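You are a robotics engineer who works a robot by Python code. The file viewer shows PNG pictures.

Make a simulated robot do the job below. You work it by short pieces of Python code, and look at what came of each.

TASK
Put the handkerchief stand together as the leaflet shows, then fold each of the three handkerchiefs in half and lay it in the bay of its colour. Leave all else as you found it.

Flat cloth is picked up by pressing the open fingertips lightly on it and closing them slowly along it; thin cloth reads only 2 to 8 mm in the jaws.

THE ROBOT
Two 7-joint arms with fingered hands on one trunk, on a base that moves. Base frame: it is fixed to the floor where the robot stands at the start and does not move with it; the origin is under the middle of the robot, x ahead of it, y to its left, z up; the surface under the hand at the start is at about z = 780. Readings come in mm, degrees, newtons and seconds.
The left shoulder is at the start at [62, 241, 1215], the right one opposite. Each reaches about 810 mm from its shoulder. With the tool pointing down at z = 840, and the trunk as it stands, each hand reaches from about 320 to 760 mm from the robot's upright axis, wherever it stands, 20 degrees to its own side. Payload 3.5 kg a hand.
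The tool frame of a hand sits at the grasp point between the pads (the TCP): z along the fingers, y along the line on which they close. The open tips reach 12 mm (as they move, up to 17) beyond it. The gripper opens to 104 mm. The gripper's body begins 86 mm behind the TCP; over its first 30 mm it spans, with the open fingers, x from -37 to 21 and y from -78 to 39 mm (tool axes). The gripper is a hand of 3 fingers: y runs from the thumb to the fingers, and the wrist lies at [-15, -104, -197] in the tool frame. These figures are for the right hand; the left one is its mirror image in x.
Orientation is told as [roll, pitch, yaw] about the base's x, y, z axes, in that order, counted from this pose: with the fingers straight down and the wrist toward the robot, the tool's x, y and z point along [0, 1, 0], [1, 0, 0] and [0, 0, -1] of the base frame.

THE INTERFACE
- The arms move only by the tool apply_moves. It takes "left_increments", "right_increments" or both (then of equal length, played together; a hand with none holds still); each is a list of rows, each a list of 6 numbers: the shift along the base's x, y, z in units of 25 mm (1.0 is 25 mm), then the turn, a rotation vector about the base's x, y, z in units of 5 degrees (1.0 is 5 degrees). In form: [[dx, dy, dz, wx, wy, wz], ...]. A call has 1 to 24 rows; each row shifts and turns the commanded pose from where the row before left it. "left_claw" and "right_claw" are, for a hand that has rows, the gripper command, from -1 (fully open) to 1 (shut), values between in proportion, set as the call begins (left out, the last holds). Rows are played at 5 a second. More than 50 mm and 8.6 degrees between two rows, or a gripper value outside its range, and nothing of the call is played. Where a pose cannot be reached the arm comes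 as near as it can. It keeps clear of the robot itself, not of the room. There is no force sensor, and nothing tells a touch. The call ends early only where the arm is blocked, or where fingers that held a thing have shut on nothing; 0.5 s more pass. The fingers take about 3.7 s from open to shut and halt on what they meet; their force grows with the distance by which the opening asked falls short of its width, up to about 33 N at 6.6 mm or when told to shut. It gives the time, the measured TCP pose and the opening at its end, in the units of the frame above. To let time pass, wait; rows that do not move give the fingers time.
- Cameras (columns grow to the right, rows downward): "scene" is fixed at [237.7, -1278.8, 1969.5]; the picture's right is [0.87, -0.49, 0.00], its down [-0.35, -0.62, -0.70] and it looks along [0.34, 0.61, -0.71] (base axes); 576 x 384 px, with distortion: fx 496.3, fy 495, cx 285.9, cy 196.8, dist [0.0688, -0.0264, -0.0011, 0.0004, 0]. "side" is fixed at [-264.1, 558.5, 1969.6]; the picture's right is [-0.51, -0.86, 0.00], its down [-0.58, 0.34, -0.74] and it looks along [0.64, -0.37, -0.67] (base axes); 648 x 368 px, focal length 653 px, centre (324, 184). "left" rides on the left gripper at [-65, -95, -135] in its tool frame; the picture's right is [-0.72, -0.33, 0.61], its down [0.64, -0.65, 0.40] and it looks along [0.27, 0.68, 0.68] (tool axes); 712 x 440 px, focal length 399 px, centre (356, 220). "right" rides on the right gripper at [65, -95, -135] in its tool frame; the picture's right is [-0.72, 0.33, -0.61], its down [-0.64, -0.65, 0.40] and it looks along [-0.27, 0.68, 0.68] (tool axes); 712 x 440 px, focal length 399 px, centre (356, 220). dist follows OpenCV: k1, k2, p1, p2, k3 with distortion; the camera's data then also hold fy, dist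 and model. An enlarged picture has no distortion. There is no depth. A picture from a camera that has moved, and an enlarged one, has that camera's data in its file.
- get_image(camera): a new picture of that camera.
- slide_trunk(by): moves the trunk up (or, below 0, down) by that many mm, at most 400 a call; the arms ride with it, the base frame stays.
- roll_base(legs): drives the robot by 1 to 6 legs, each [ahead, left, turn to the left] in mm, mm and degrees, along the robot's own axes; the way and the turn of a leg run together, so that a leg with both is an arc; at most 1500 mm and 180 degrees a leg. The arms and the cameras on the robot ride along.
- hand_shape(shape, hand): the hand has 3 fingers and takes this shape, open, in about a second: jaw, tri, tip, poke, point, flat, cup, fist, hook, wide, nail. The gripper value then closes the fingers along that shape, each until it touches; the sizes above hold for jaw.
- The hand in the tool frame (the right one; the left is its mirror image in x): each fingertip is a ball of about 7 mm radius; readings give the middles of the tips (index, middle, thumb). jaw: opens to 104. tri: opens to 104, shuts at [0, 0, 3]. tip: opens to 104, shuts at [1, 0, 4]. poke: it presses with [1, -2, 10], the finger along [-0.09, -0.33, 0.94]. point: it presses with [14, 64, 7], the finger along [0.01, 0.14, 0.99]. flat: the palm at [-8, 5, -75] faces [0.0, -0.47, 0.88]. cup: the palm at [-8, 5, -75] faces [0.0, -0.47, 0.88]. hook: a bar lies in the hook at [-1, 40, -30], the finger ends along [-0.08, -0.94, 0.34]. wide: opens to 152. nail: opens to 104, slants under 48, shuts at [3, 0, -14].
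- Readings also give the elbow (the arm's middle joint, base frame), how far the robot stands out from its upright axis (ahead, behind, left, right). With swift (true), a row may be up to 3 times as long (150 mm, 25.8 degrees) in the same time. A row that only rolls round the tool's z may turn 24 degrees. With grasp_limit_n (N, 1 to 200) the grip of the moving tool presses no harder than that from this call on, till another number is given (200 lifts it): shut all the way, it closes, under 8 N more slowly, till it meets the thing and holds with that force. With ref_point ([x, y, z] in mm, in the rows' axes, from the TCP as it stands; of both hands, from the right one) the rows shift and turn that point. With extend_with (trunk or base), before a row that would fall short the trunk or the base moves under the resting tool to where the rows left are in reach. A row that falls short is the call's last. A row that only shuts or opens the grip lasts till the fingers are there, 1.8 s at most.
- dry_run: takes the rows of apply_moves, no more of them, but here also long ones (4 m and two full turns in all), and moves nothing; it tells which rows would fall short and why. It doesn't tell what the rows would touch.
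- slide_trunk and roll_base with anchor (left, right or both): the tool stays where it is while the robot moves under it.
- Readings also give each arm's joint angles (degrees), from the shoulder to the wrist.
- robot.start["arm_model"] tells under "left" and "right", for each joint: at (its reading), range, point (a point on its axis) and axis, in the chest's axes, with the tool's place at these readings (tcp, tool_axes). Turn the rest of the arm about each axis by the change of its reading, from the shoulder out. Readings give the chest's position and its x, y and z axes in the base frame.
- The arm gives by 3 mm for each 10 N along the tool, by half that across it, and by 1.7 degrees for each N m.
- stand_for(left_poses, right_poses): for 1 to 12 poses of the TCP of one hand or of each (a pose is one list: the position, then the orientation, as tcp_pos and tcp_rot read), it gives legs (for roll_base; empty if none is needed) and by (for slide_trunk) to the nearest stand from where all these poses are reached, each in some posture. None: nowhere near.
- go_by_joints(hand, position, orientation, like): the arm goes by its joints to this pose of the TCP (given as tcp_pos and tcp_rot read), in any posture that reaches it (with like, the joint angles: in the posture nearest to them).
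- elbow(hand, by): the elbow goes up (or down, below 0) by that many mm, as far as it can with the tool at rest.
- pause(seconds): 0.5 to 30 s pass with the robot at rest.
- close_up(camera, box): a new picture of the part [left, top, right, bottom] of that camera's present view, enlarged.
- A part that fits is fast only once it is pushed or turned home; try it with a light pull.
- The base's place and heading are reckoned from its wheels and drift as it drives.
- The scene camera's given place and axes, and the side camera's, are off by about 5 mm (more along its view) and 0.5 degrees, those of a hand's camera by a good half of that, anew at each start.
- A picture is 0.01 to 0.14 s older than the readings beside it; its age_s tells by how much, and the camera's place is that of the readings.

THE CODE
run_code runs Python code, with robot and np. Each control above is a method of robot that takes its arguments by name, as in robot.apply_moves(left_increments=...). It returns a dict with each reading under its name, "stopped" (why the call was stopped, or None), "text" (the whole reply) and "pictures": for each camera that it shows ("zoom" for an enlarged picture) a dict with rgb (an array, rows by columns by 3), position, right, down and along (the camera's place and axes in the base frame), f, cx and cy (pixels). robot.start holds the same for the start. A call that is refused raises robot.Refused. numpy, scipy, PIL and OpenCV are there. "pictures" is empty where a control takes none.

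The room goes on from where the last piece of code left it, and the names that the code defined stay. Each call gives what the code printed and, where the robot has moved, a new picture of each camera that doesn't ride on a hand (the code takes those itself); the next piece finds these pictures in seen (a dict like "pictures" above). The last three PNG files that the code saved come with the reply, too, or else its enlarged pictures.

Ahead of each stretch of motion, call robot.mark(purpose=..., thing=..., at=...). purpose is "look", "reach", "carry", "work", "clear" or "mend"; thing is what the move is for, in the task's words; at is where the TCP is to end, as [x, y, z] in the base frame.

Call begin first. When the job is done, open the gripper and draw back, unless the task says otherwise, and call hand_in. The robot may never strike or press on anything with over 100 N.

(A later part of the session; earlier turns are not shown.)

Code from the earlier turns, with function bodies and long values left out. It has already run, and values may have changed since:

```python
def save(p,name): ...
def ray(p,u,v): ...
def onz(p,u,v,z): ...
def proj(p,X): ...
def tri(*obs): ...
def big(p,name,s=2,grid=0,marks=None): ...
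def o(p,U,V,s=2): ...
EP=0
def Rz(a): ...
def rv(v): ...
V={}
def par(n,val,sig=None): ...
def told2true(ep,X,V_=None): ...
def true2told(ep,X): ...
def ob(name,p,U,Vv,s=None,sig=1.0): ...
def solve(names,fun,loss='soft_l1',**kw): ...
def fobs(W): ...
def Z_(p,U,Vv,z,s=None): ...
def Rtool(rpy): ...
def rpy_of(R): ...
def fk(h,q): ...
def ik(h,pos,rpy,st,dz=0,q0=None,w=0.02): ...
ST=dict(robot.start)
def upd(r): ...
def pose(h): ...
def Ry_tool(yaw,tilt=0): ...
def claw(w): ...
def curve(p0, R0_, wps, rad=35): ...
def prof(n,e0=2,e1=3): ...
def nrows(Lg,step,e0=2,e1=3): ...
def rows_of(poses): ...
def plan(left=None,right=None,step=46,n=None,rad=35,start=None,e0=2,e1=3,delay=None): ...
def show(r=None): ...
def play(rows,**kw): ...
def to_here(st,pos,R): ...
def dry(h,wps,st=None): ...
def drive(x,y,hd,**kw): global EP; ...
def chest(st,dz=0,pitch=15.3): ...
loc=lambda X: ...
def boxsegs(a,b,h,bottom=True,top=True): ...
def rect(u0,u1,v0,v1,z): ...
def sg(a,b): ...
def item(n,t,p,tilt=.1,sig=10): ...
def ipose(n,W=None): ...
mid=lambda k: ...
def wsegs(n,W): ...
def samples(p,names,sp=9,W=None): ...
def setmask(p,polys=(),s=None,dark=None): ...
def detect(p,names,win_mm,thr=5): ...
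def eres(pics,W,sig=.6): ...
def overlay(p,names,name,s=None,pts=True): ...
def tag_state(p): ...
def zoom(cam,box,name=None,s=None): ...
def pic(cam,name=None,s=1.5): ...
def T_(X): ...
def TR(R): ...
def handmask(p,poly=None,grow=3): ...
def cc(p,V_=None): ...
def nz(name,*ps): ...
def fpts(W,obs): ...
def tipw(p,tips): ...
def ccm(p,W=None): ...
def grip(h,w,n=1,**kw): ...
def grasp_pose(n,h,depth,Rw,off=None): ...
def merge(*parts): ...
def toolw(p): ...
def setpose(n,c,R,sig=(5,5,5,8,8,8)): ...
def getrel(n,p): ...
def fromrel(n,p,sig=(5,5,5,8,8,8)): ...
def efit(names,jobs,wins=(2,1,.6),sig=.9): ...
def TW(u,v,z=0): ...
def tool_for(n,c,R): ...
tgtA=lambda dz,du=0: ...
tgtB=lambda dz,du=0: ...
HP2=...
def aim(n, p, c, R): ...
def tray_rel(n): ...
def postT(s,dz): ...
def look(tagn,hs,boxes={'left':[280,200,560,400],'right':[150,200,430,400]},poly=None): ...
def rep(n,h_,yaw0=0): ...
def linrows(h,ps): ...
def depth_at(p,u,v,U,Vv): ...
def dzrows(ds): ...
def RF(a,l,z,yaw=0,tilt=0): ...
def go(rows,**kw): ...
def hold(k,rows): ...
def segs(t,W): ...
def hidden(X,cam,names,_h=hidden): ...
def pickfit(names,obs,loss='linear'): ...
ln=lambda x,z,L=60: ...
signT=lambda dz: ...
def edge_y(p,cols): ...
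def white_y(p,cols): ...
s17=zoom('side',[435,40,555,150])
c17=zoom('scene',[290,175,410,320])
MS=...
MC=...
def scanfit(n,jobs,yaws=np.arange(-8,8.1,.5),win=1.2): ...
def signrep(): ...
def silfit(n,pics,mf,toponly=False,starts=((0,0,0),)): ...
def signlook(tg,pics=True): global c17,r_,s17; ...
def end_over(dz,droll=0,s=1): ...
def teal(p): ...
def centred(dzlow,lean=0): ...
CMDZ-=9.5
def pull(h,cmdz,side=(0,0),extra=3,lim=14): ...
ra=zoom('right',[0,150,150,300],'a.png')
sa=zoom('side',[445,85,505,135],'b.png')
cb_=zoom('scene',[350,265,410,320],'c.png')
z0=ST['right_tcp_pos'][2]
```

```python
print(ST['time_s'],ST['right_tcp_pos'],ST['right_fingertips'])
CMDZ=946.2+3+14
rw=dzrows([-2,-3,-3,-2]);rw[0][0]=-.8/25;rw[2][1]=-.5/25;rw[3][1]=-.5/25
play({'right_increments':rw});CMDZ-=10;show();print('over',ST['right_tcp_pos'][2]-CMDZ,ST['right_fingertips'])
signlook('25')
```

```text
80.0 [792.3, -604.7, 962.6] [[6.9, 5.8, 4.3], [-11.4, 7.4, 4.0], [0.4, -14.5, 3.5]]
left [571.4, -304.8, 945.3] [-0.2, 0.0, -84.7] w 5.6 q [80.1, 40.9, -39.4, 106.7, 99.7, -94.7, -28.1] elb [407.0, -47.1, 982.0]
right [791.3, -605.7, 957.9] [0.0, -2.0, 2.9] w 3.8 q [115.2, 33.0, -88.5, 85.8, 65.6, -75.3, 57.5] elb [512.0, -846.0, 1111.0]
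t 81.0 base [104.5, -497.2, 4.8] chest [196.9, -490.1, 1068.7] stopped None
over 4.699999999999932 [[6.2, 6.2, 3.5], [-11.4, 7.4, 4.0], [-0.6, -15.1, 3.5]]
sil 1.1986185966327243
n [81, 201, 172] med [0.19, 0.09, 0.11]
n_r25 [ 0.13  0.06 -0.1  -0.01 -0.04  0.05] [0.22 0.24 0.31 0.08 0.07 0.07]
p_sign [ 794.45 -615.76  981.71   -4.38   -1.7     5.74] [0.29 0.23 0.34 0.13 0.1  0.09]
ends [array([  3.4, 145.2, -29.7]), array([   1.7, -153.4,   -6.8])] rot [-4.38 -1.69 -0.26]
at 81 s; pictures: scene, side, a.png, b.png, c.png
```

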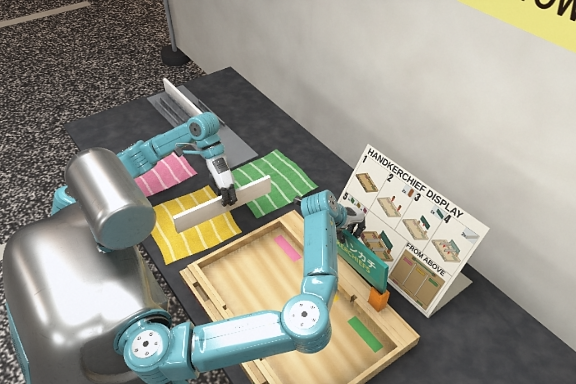

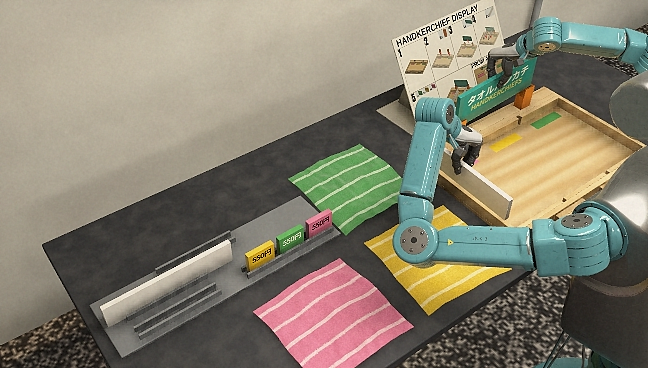

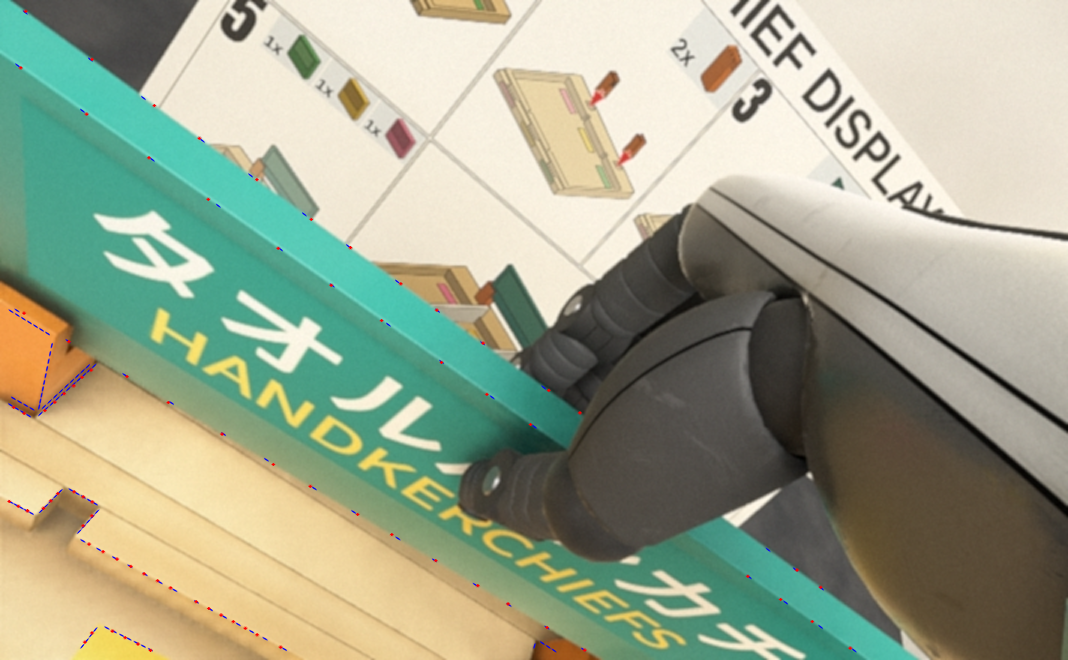

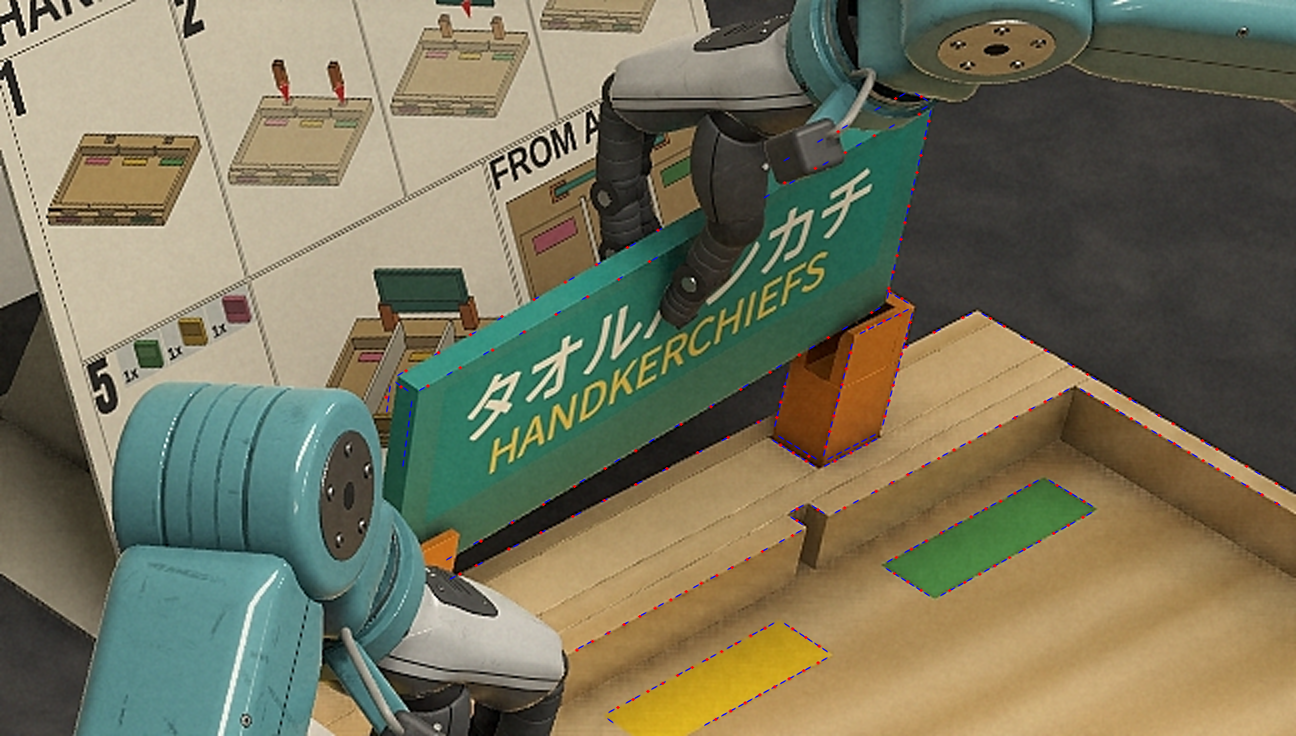

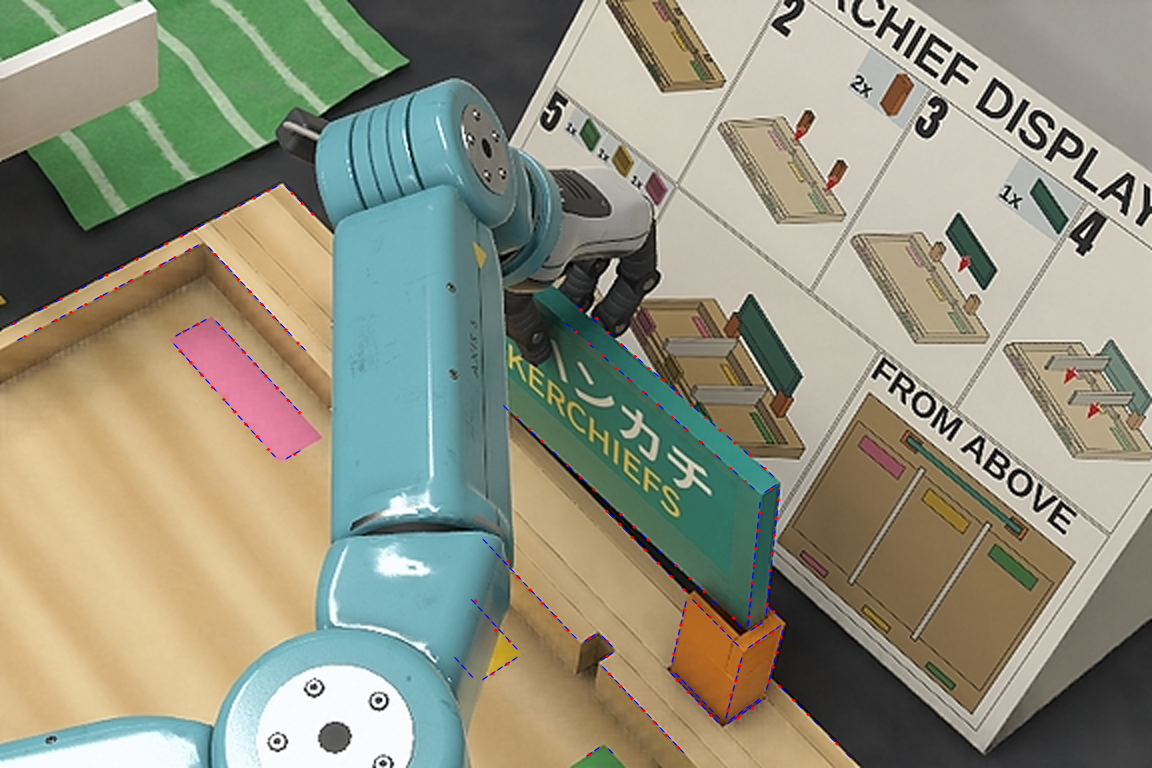

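```python
def trows(lst):
    Rt=Rz(V['p_tray'][5]-V['e%d'%EP][2])
    return [[float(x) for x in np.r_[Rt@np.array(r[:3],float)/25,Rt@np.array(list(r[3:])+[0]*(6-len(r)),float)/5]] for r in lst]
rw=trows([(0,2,2.5,0,.6),(.5,2.5,.5,0,.6),(0,0,-2.5,.5,.4),(0,-1.5,-2.5,.5),(0,-1.7,-2,.3)])
play({'right_increments':rw});CMDZ-=4;show();print('over',ST['right_tcp_pos'][2]-CMDZ,ST['right_fingertips'])
signlook('26')
```

```text
left [571.5, -305.1, 945.3] [-0.2, 0.0, -84.7] w 5.6 q [80.2, 40.9, -39.4, 106.7, 99.7, -94.7, -28.1] elb [407.0, -47.1, 982.0]
right [792.8, -606.6, 951.9] [1.2, -0.3, 2.8] w 3.8 q [114.3, 32.8, -87.8, 84.0, 67.1, -74.9, 56.1] elb [513.0, -845.0, 1107.0]
t 82.4 base [104.5, -497.2, 4.8] chest [197.1, -490.5, 1068.6] stopped None
over 2.699999999999932 [[6.2, 6.2, 3.5], [-11.4, 7.4, 4.0], [-0.6, -15.1, 3.5]]
sil 1.2711943782349053
n [84, 199, 165] med [0.22, 0.09, 0.12]
n_r26 [ 0.13 -0.03 -0.22 -0.04  0.01  0.03] [0.21 0.24 0.31 0.08 0.07 0.06]
p_sign [ 796.78 -617.97  975.69   -2.89   -0.02    5.33] [0.33 0.25 0.39 0.15 0.11 0.12]
ends [array([  3.1, 145.8, -32.1]), array([  -0.4, -153.2,  -17. ])] rot [-2.89 -0.   -0.67]
at 82 s; pictures: scene, side, a.png, b.png, c.png
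```

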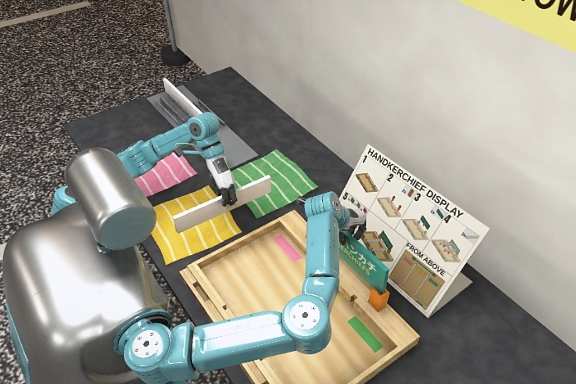

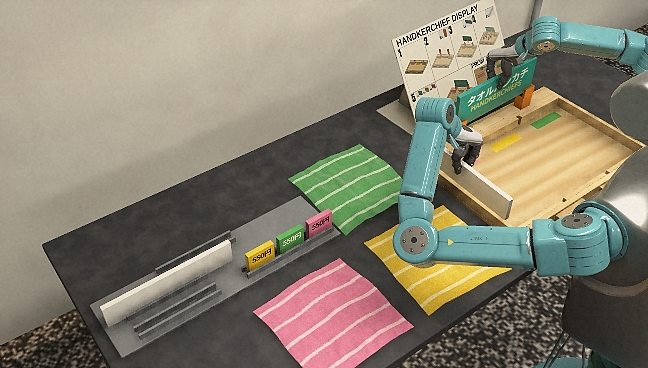

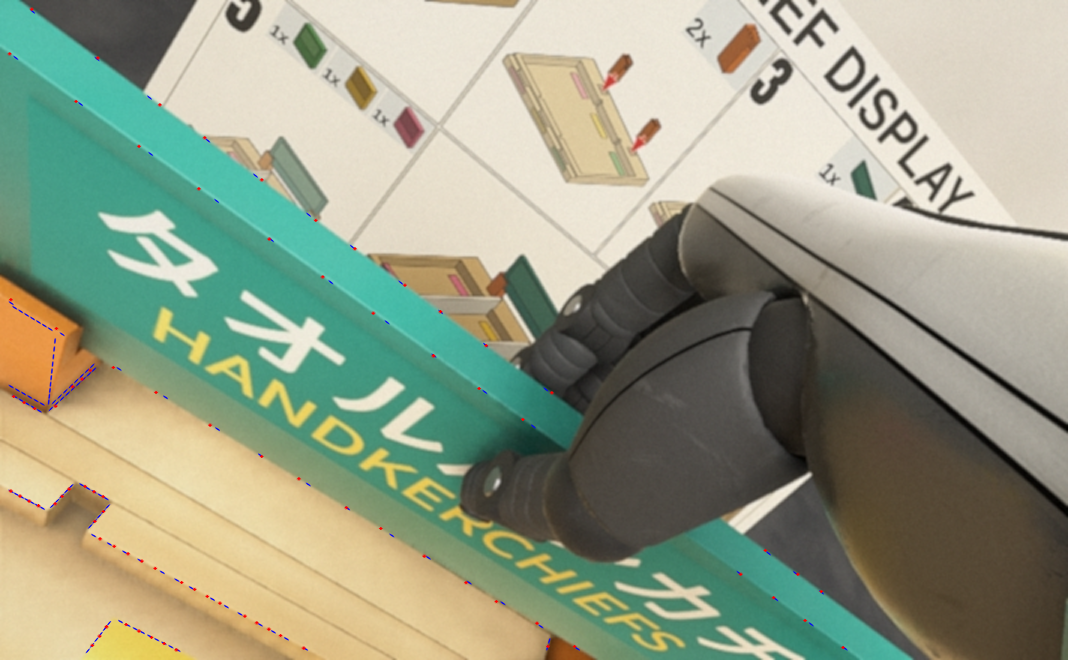

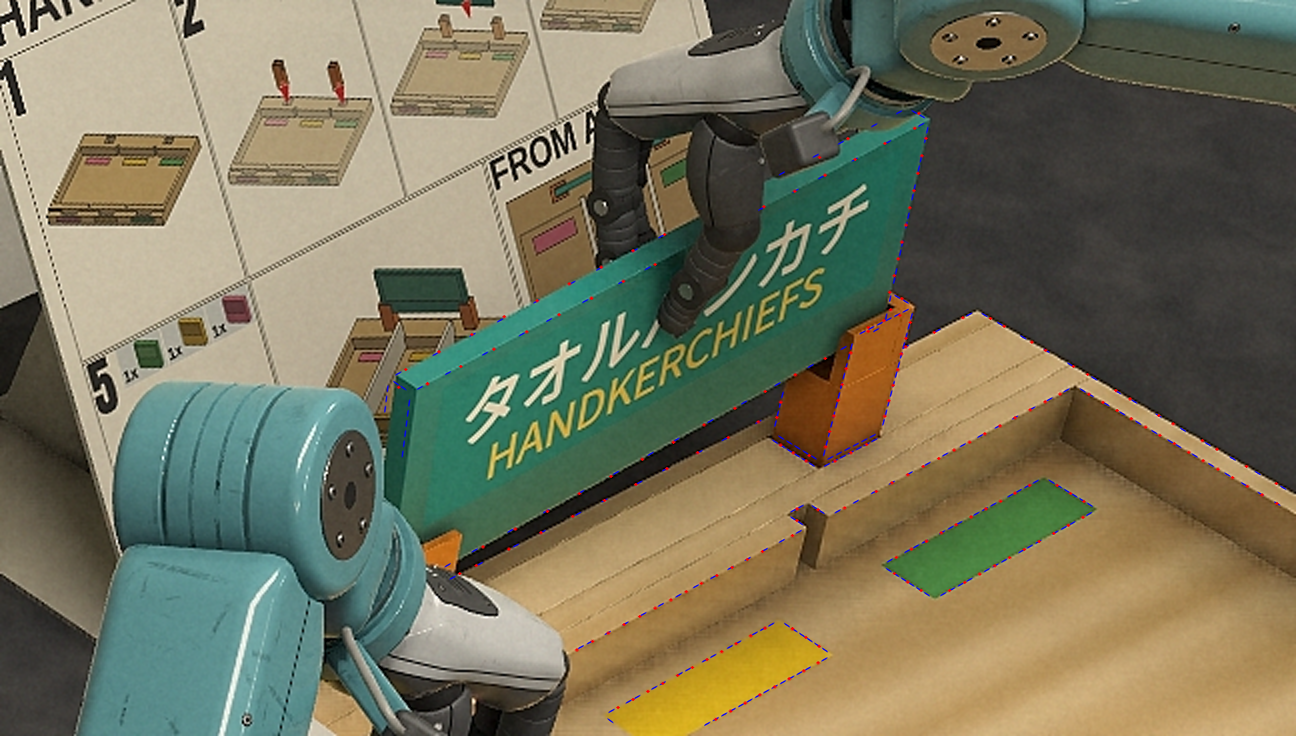

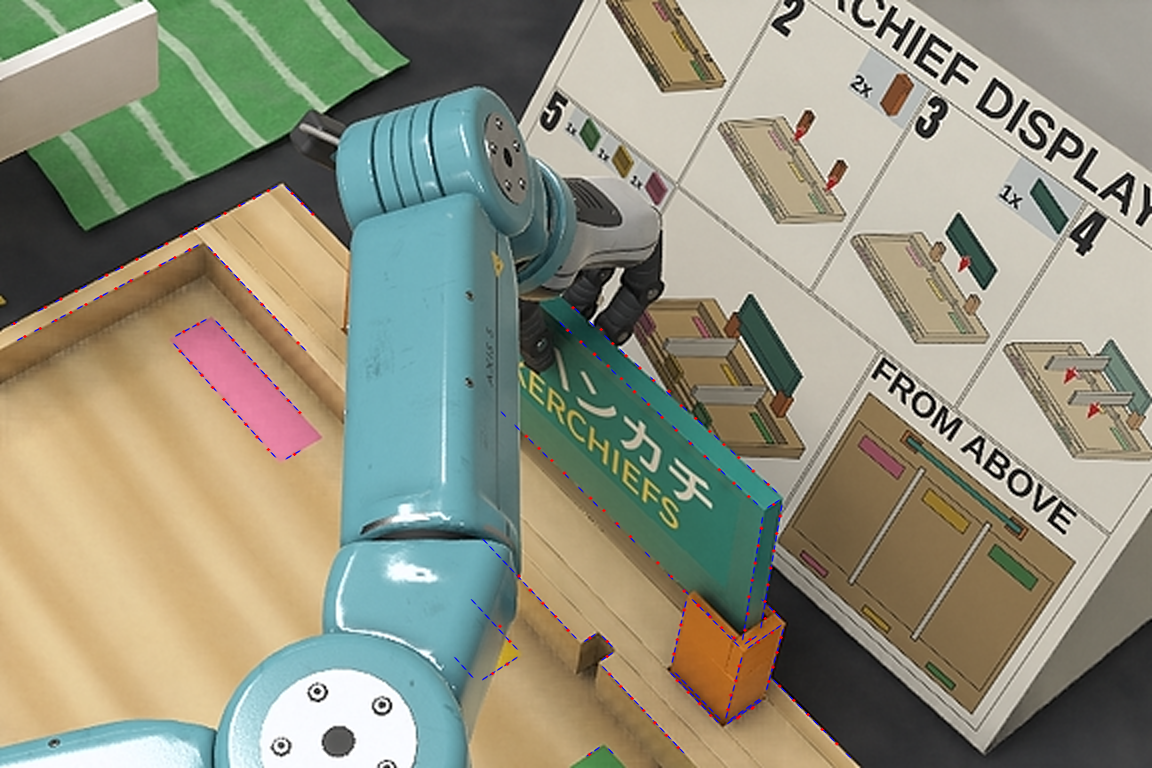

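```python
play({'right_increments':trows([(0,-1.5,2),(0,0,0),(0,0,0)])},right_claw=claw(24));CMDZ+=2;show();print('over',ST['right_tcp_pos'][2]-CMDZ,ST['right_fingertips'])
K=look('27',['right'],poly=HP2);r_=K['right'][0]
s17=zoom('side',[435,40,555,150]);c17=zoom('scene',[290,175,410,320]);setmask(s17,MS);setmask(c17,MC)
setpose('sign',*signT(-28.7),(3,3,4,2,2,1))
overlay(r_,['tray','A','sign'],'a.png');overlay(s17,['tray','A','B','sign'],'b.png');overlay(c17,['tray','B','sign'],'c.png')
```

```text
left [571.8, -304.8, 945.2] [-0.2, 0.0, -84.7] w 5.6 q [80.2, 40.9, -39.4, 106.7, 99.7, -94.7, -28.1] elb [407.0, -47.1, 982.0]
right [791.9, -606.2, 950.8] [1.2, -0.2, 3.0] w 24.1 q [114.2, 33.0, -87.8, 84.2, 67.2, -74.9, 56.1] elb [513.0, -846.0, 1106.0]
t 83.5 base [104.5, -497.1, 4.8] chest [197.5, -490.1, 1068.5] stopped None
over -0.40000000000009095 [[5.5, 18.0, 3.8], [-10.4, 17.4, 3.4], [-0.1, -21.5, 2.9]]
at 84 s; pictures: scene, side, a.png, b.png, c.png
```

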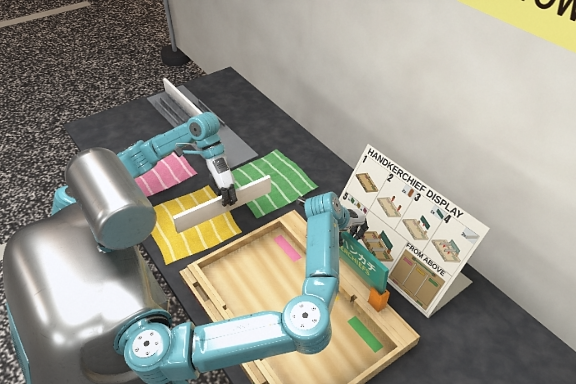

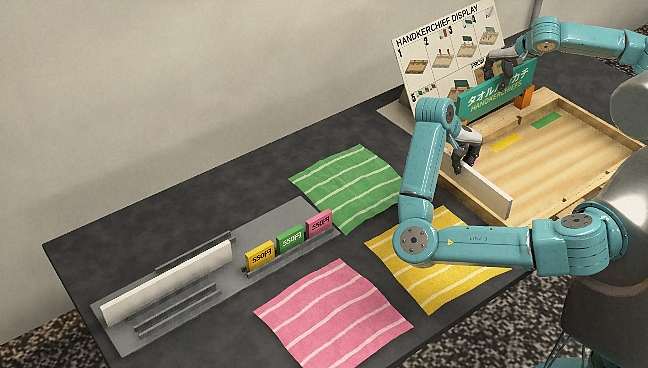

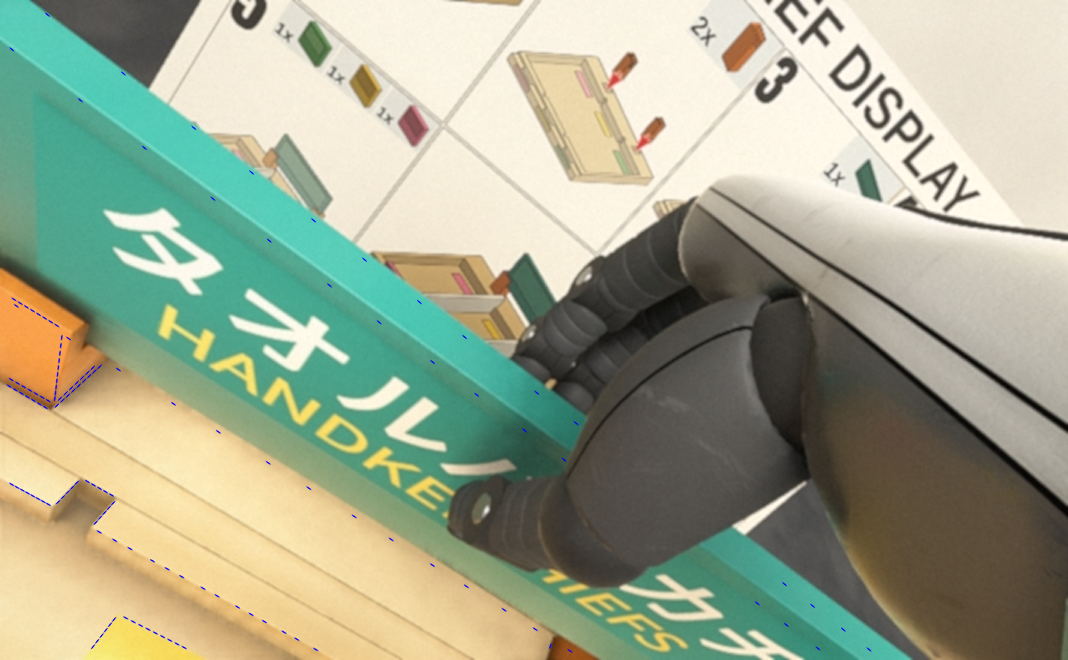

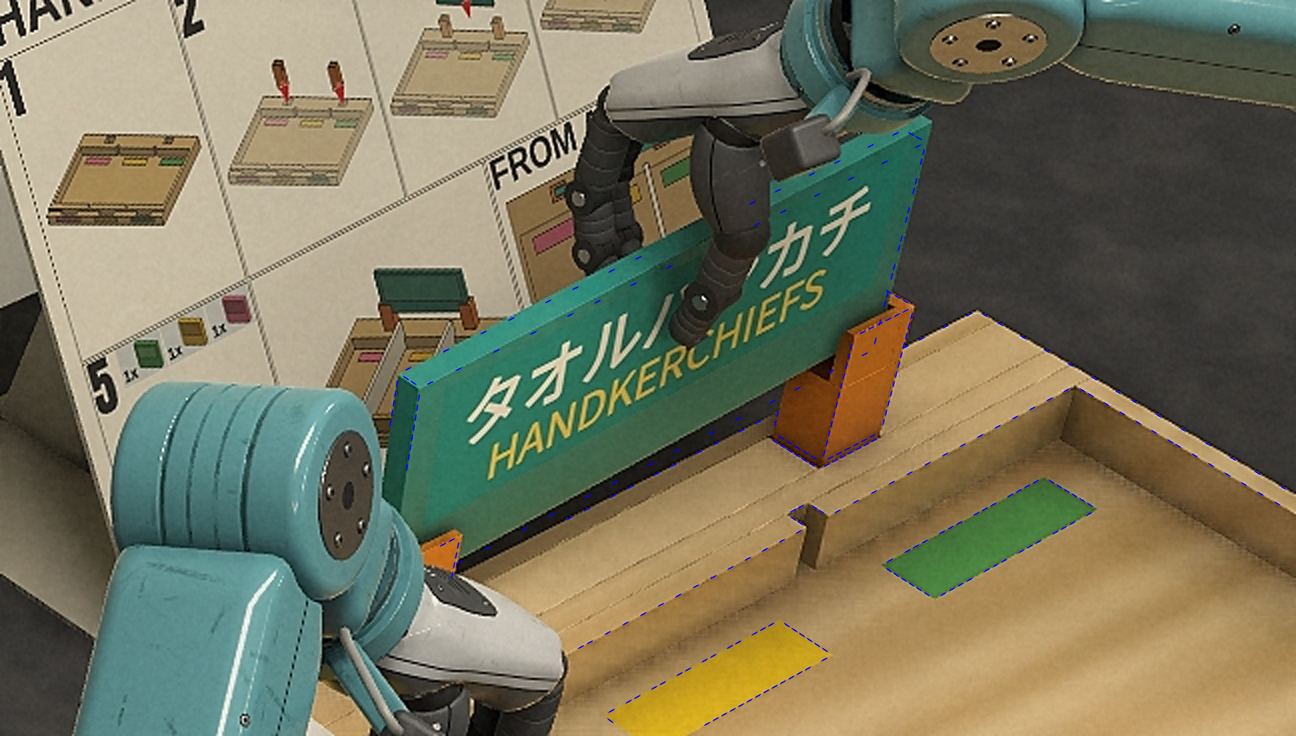

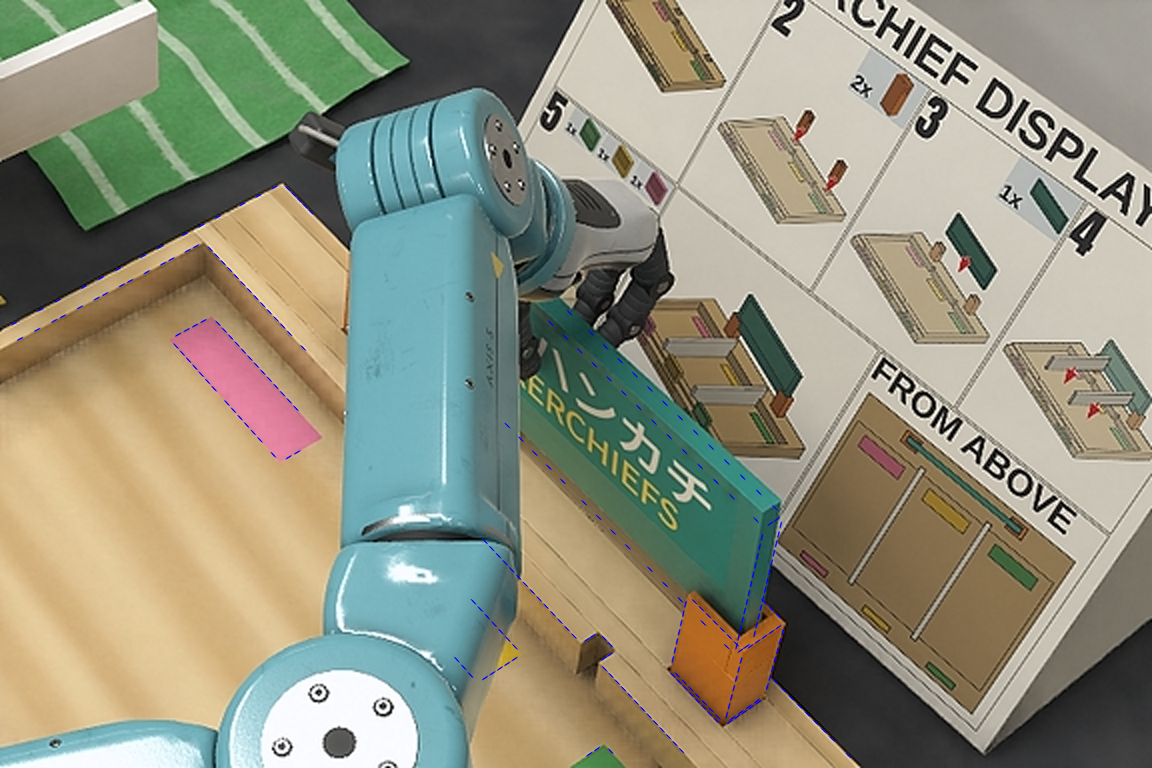

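```python
pickfit(['p_sign'],[(s17,'sign',(6,149.7,0),398,375),(s17,'sign',(-6,149.7,0),416,387),(s17,'sign',(-6,-149.7,0),930,122),(c17,'sign',(6,-149.7,0),781,498),(c17,'sign',(-6,-149.7,0),762,511)])
ra=zoom('right',[0,160,130,290]);ra['nz']='n_r27'
sa=zoom('side',[445,85,505,135]);sb=zoom('side',[495,65,555,115]);cb_=zoom('scene',[350,265,410,320])
setmask(sa,[[(0,170),(300,185),(360,300),(365,430),(440,500),(460,575),(640,630),(760,736),(0,736)],[(950,0),(1070,0),(1040,90),(980,100)]])
efit(['n_r27','p_sign'],[(r_,['tray','sign']),(s17,['tray','sign']),(c17,['tray','sign']),(sa,['sign']),(cb_,['sign'])],(1.5,1,.8));signrep()
par('p_A',V['p_A'],[3,3,1,3,3,2]);par('p_B',V['p_B'],[3,3,1,3,3,2])
V['d_post'][2]=66
efit(['p_A','p_B'],[(ra,['A']),(sa,['A']),(sb,['B']),(cb_,['B'])],(2.5,1.5,.8));rep('A',98.5);rep('B',98.5,180)
overlay(ra,['A','tray'],'a.png');overlay(sa,['A','sign'],'b.png');overlay(cb_,['B','sign'],'c.png')
```

```text
pick res [-1.  -0.5  0.9  0.6 -0.   0.1  0.2  0.4  0.2 -0. ]
n [83, 184, 145, 68, 53] med [0.23, 0.08, 0.11, 0.18, 0.27]
n_r27 [ 0.06 -0.03 -0.29 -0.07 -0.05  0.04] [0.21 0.23 0.31 0.08 0.07 0.06]
p_sign [ 794.36 -618.73  977.29   -2.15   -0.65    5.82] [0.07 0.1  0.11 0.06 0.06 0.05]
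ends [array([  0.6, 146.9, -28.6]), array([  -0.4, -152.3,  -17.4])] rot [-2.15 -0.65 -0.18]
n [66, 10, 45, 74] med [0.51, 0.28, 0.8, 0.28]
p_A [ 782.33 -484.45  889.43    1.16    1.92    6.8 ] [0.11 0.11 0.26 0.09 0.05 0.18]
p_B [ 811.33 -758.9   887.07   -0.07   -2.52 -173.98] [0.1  0.11 0.14 0.14 0.13 0.2 ]
A top [  0.25 135.97  68.31] bottom [ -3.09 137.9  -30.11] rot [1.14 1.93 1.04]
B top [   1.55 -140.01   65.94] bottom [  -2.77 -139.9   -32.47] rot [0.07 2.51 0.26]
at 84 s; pictures: a.png, b.png, c.png
```

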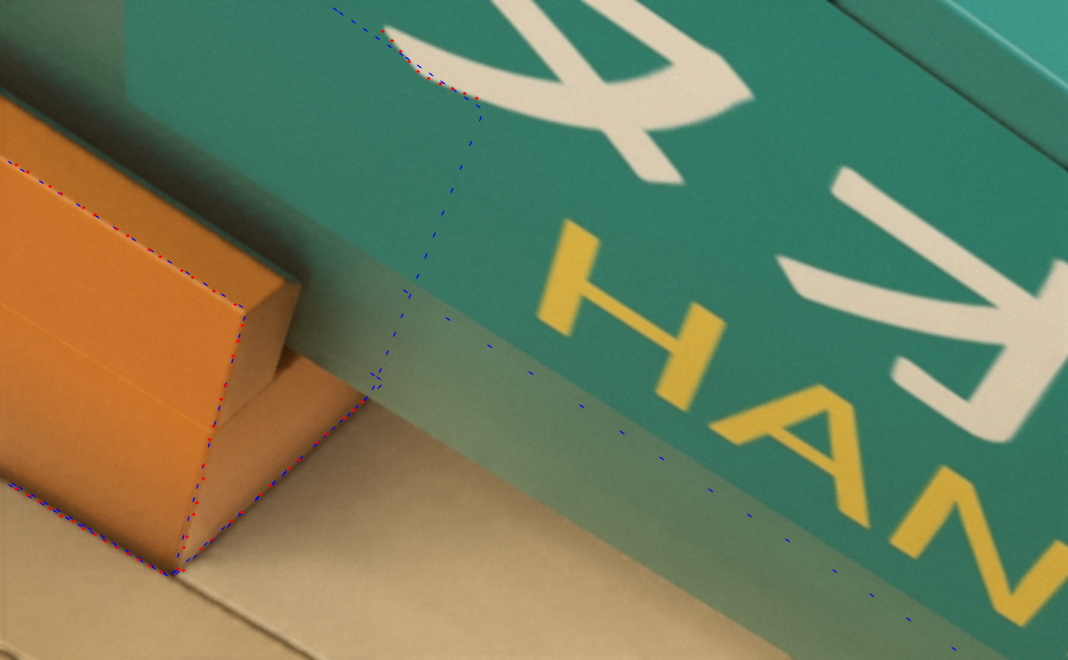

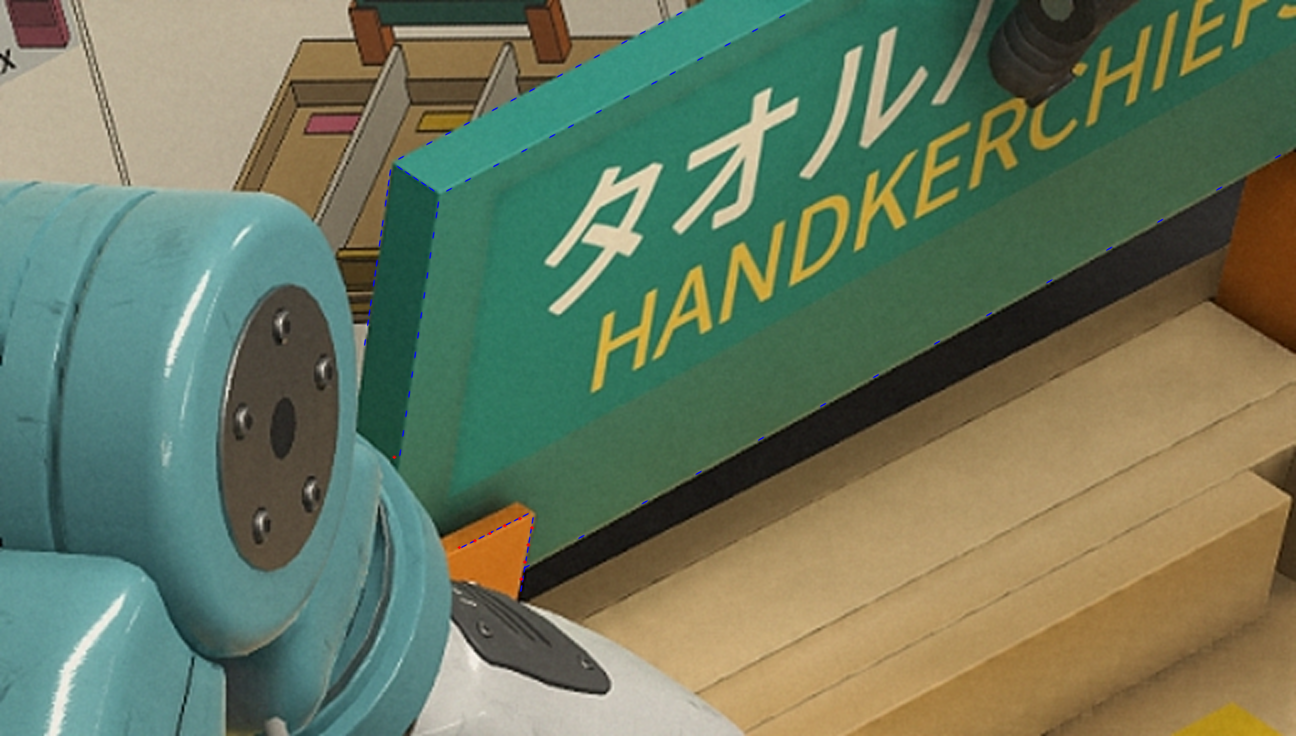

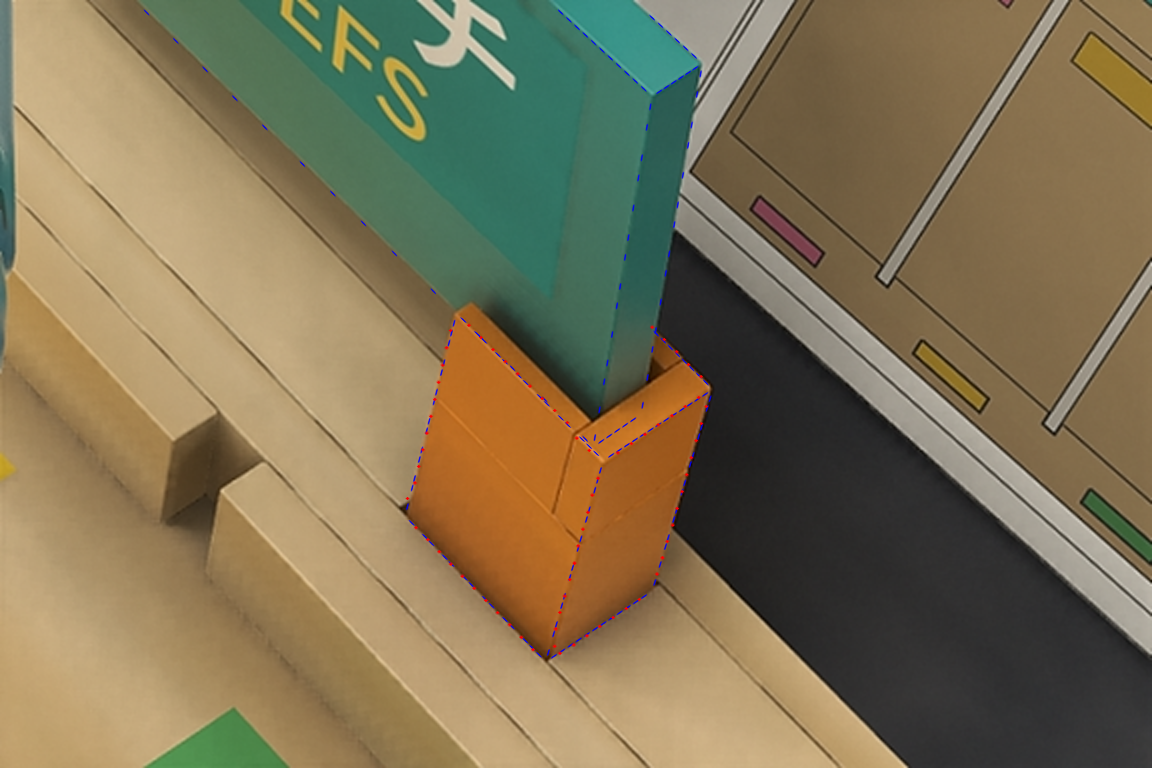

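```python
grip('right',0,grasp_limit_n=26);print(ST['right_tcp_pos'],ST['right_fingertips'])
z0=ST['right_tcp_pos'][2];CMDZ=z0
rw=trows([(0,.5,-3,.3),(0,.5,-3,.4),(0,.5,-3,.4),(0,0,-3,.3),(0,0,-2.5),(0,0,-1.5)])
play({'right_increments':rw});CMDZ-=16;show();print('went',z0-ST['right_tcp_pos'][2],'over',ST['right_tcp_pos'][2]-CMDZ,ST['right_fingertips'])
def signlook2(tg,pics=True):
    global r_,s17,c17
    K=look(tg,['right'],poly=HP2);r_=K['right'][0];setpose('sign',*signT(-28.7),(3,3,4,2,2,1))
    s17=zoom('side',[435,40,555,150]);c17=zoom('scene',[290,175,410,320]);setmask(s17,MS);setmask(c17,MC)
    V['p_sign'][1]-=1
    efit(['n_r'+tg,'p_sign'],[(r_,['tray','sign']),(s17,['tray','sign']),(c17,['tray','sign'])],(3,2,1.2,.8));signrep()
    overlay(r_,['tray','A','sign'],'a.png');overlay(s17,['tray','A','B','sign'],'b.png');overlay(c17,['tray','B','sign'],'c.png')
setpose('A',*postT(1,-31.3));setpose('B',*postT(-1,-31.3))
signlook2('28')
```

```text
[792.0, -606.1, 950.5] [[5.0, 5.7, 3.3], [-10.0, 7.5, 3.1], [0.3, -14.5, 2.3]]
left [570.7, -305.2, 945.5] [-0.2, 0.0, -84.7] w 5.6 q [80.3, 40.9, -39.4, 106.8, 99.8, -94.8, -28.0] elb [408.0, -47.0, 981.0]
right [792.7, -607.5, 944.2] [2.8, -0.6, 2.6] w 6.3 q [114.3, 34.0, -89.2, 84.9, 67.6, -72.5, 57.5] elb [511.0, -850.0, 1104.0]
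t 86.8 base [104.5, -497.2, 4.8] chest [196.8, -490.6, 1067.5] stopped None
went 6.2999999999999545 over 9.700000000000045 [[3.6, 6.0, 2.3], [-10.0, 7.5, 3.1], [-0.9, -14.6, 2.1]]
n [80, 182, 140] med [0.19, 0.09, 0.11]
n_r28 [ 0.05 -0.09 -0.16 -0.06 -0.03 -0.  ] [0.21 0.24 0.31 0.08 0.07 0.07]
p_sign [ 796.17 -622.53  971.47    0.1    -0.17    5.72] [0.22 0.21 0.27 0.11 0.1  0.07]
ends [array([  1.3, 147.3, -28.6]), array([  -0.1, -152.1,  -29.1])] rot [ 0.1  -0.17 -0.27]
at 87 s; pictures: scene, side, a.png, b.png, c.png
```

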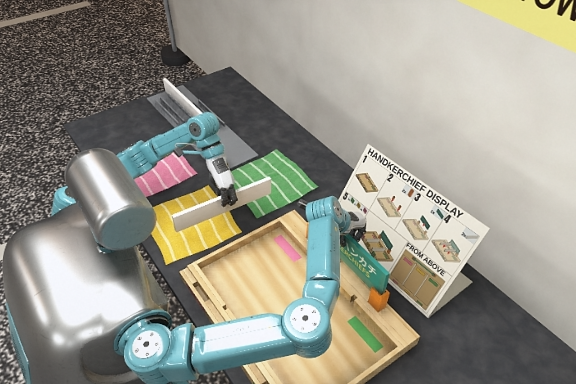

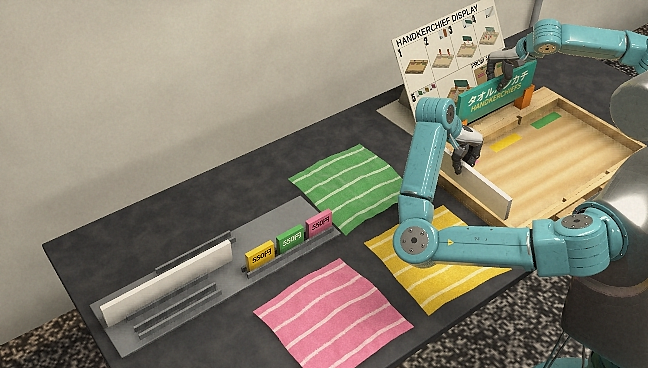

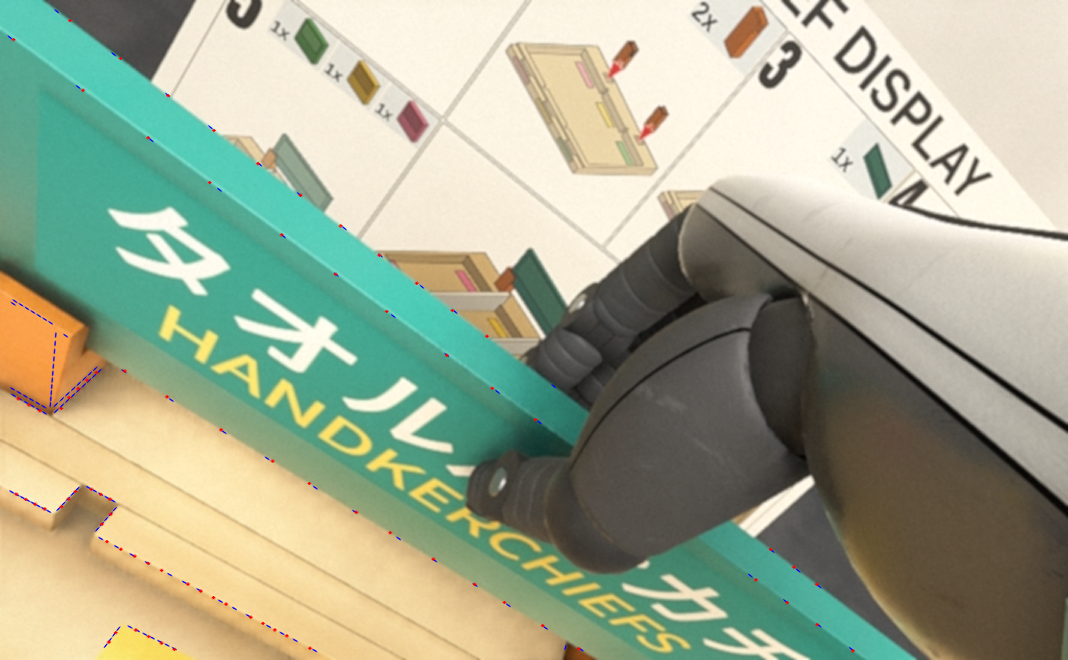

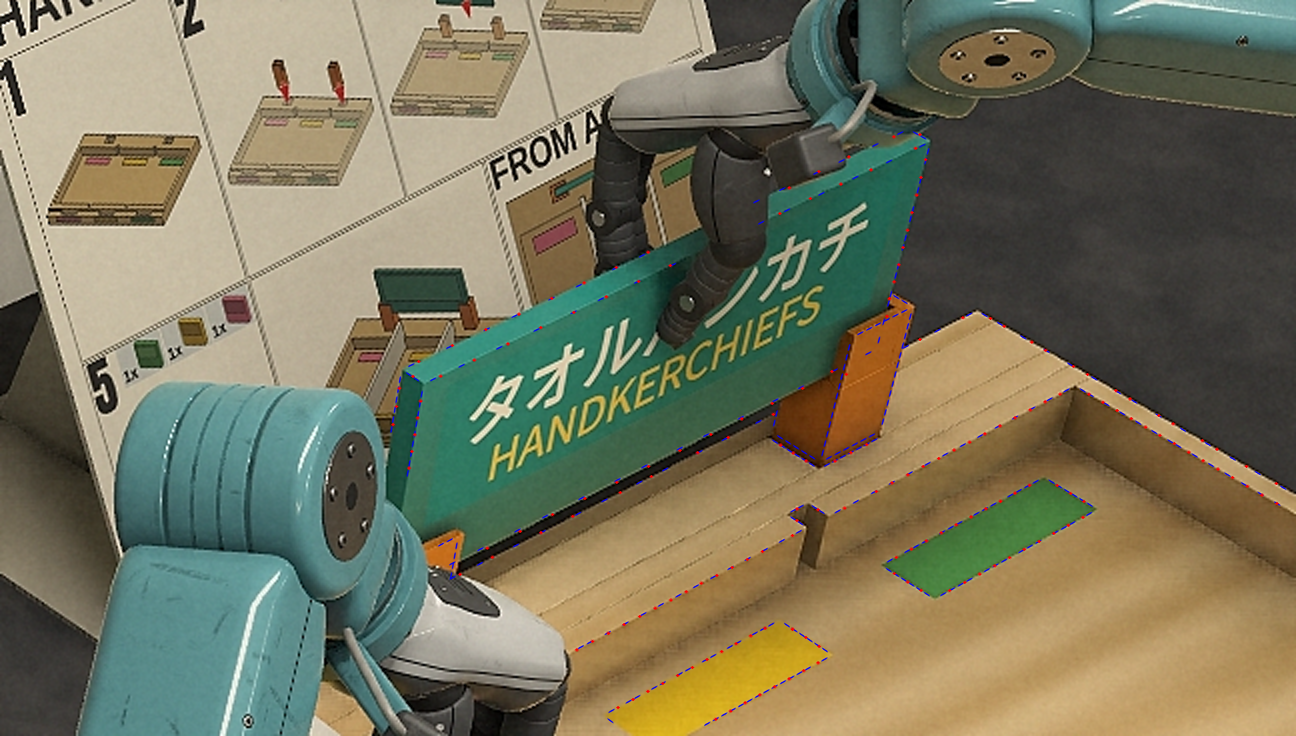

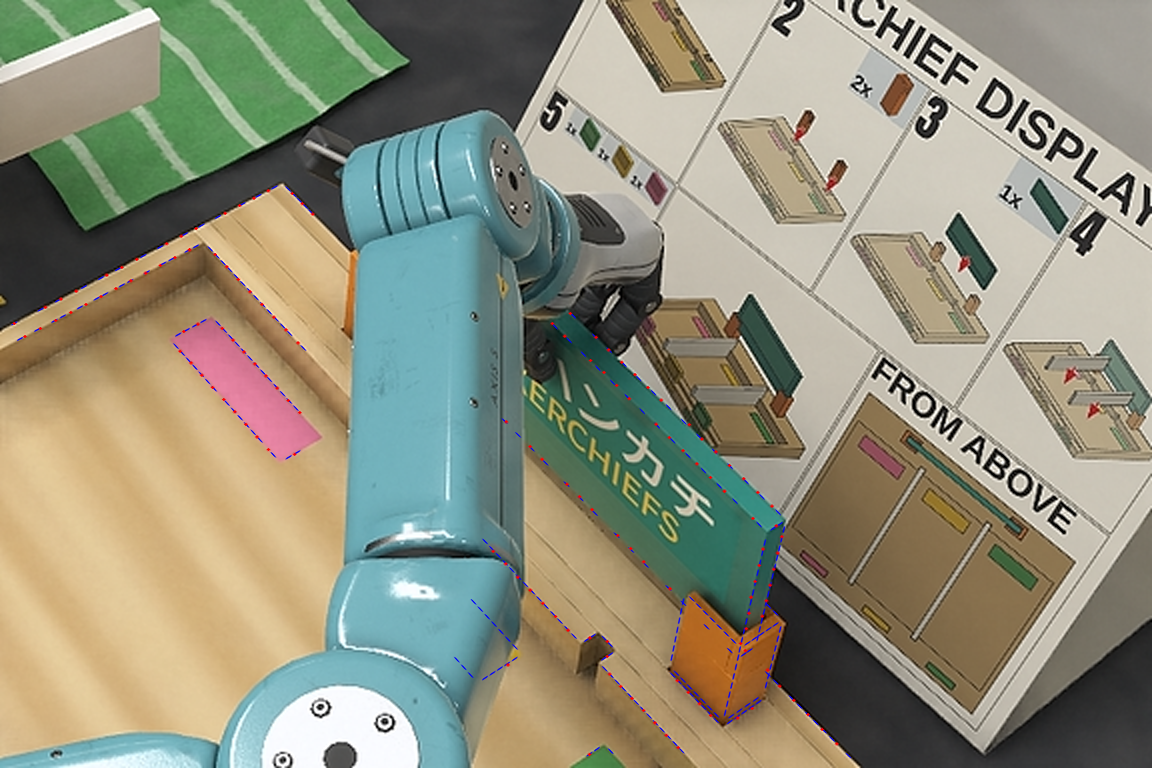

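```python
play({'right_increments':trows([(0,1,2.5,-.4),(0,.5,2,-.4),(0,0,0)])});CMDZ+=4.5;show();print('over',ST['right_tcp_pos'][2]-CMDZ)
signlook2('29')
import shutil;shutil.copy('b.png','d.png')
play({'right_increments':trows([(0,-1,2.5),(0,-1,2),(0,0,0),(0,0,0)])},right_claw=claw(26));CMDZ+=4.5;show();print('over',ST['right_tcp_pos'][2]-CMDZ)
signlook2('30')
```

```text
left [571.3, -305.4, 945.3] [-0.2, 0.0, -84.7] w 5.6 q [80.4, 40.9, -39.4, 106.8, 99.8, -94.8, -27.9] elb [408.0, -47.0, 981.0]
right [792.9, -607.2, 944.5] [2.0, -0.3, 2.4] w 6.3 q [114.7, 33.3, -89.4, 84.5, 67.6, -73.4, 57.5] elb [513.0, -846.9, 1105.0]
t 87.5 base [104.5, -497.2, 4.8] chest [197.5, -490.6, 1067.2] stopped None
over 5.5
n [80, 183, 139] med [0.19, 0.1, 0.11]
n_r29 [-0.01 -0.05 -0.18 -0.04 -0.05  0.01] [0.21 0.23 0.32 0.08 0.07 0.06]
p_sign [ 796.31 -622.5   971.47    0.09   -0.07    5.72] [0.22 0.21 0.27 0.11 0.1  0.07]
ends [array([  1.3, 147.3, -28.6]), array([  -0.1, -152.1,  -29.1])] rot [ 0.09 -0.07 -0.28]
left [571.8, -304.8, 945.3] [-0.2, 0.0, -84.7] w 5.2 q [80.4, 40.9, -39.3, 106.8, 99.8, -94.9, -27.9] elb [408.0, -47.0, 981.0]
right [792.4, -605.4, 943.7] [2.0, 0.0, 2.6] w 27.6 q [114.6, 33.2, -89.3, 84.5, 67.8, -73.5, 57.3] elb [513.0, -846.9, 1105.0]
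t 88.8 base [104.5, -497.1, 4.8] chest [198.1, -490.1, 1067.2] stopped None
over 0.20000000000004547
n [84, 183, 140] med [0.2, 0.09, 0.12]
n_r30 [ 0.01 -0.16 -0.2  -0.06 -0.05  0.  ] [0.21 0.24 0.32 0.08 0.07 0.06]
p_sign [ 795.63 -622.54  971.6     0.1    -0.43    5.7 ] [0.22 0.21 0.28 0.1  0.1  0.07]
ends [array([  1.4, 147.4, -28.5]), array([  -0.2, -152. ,  -29. ])] rot [ 0.09 -0.43 -0.3 ]
at 89 s; pictures: scene, side, a.png, b.png, c.png
```

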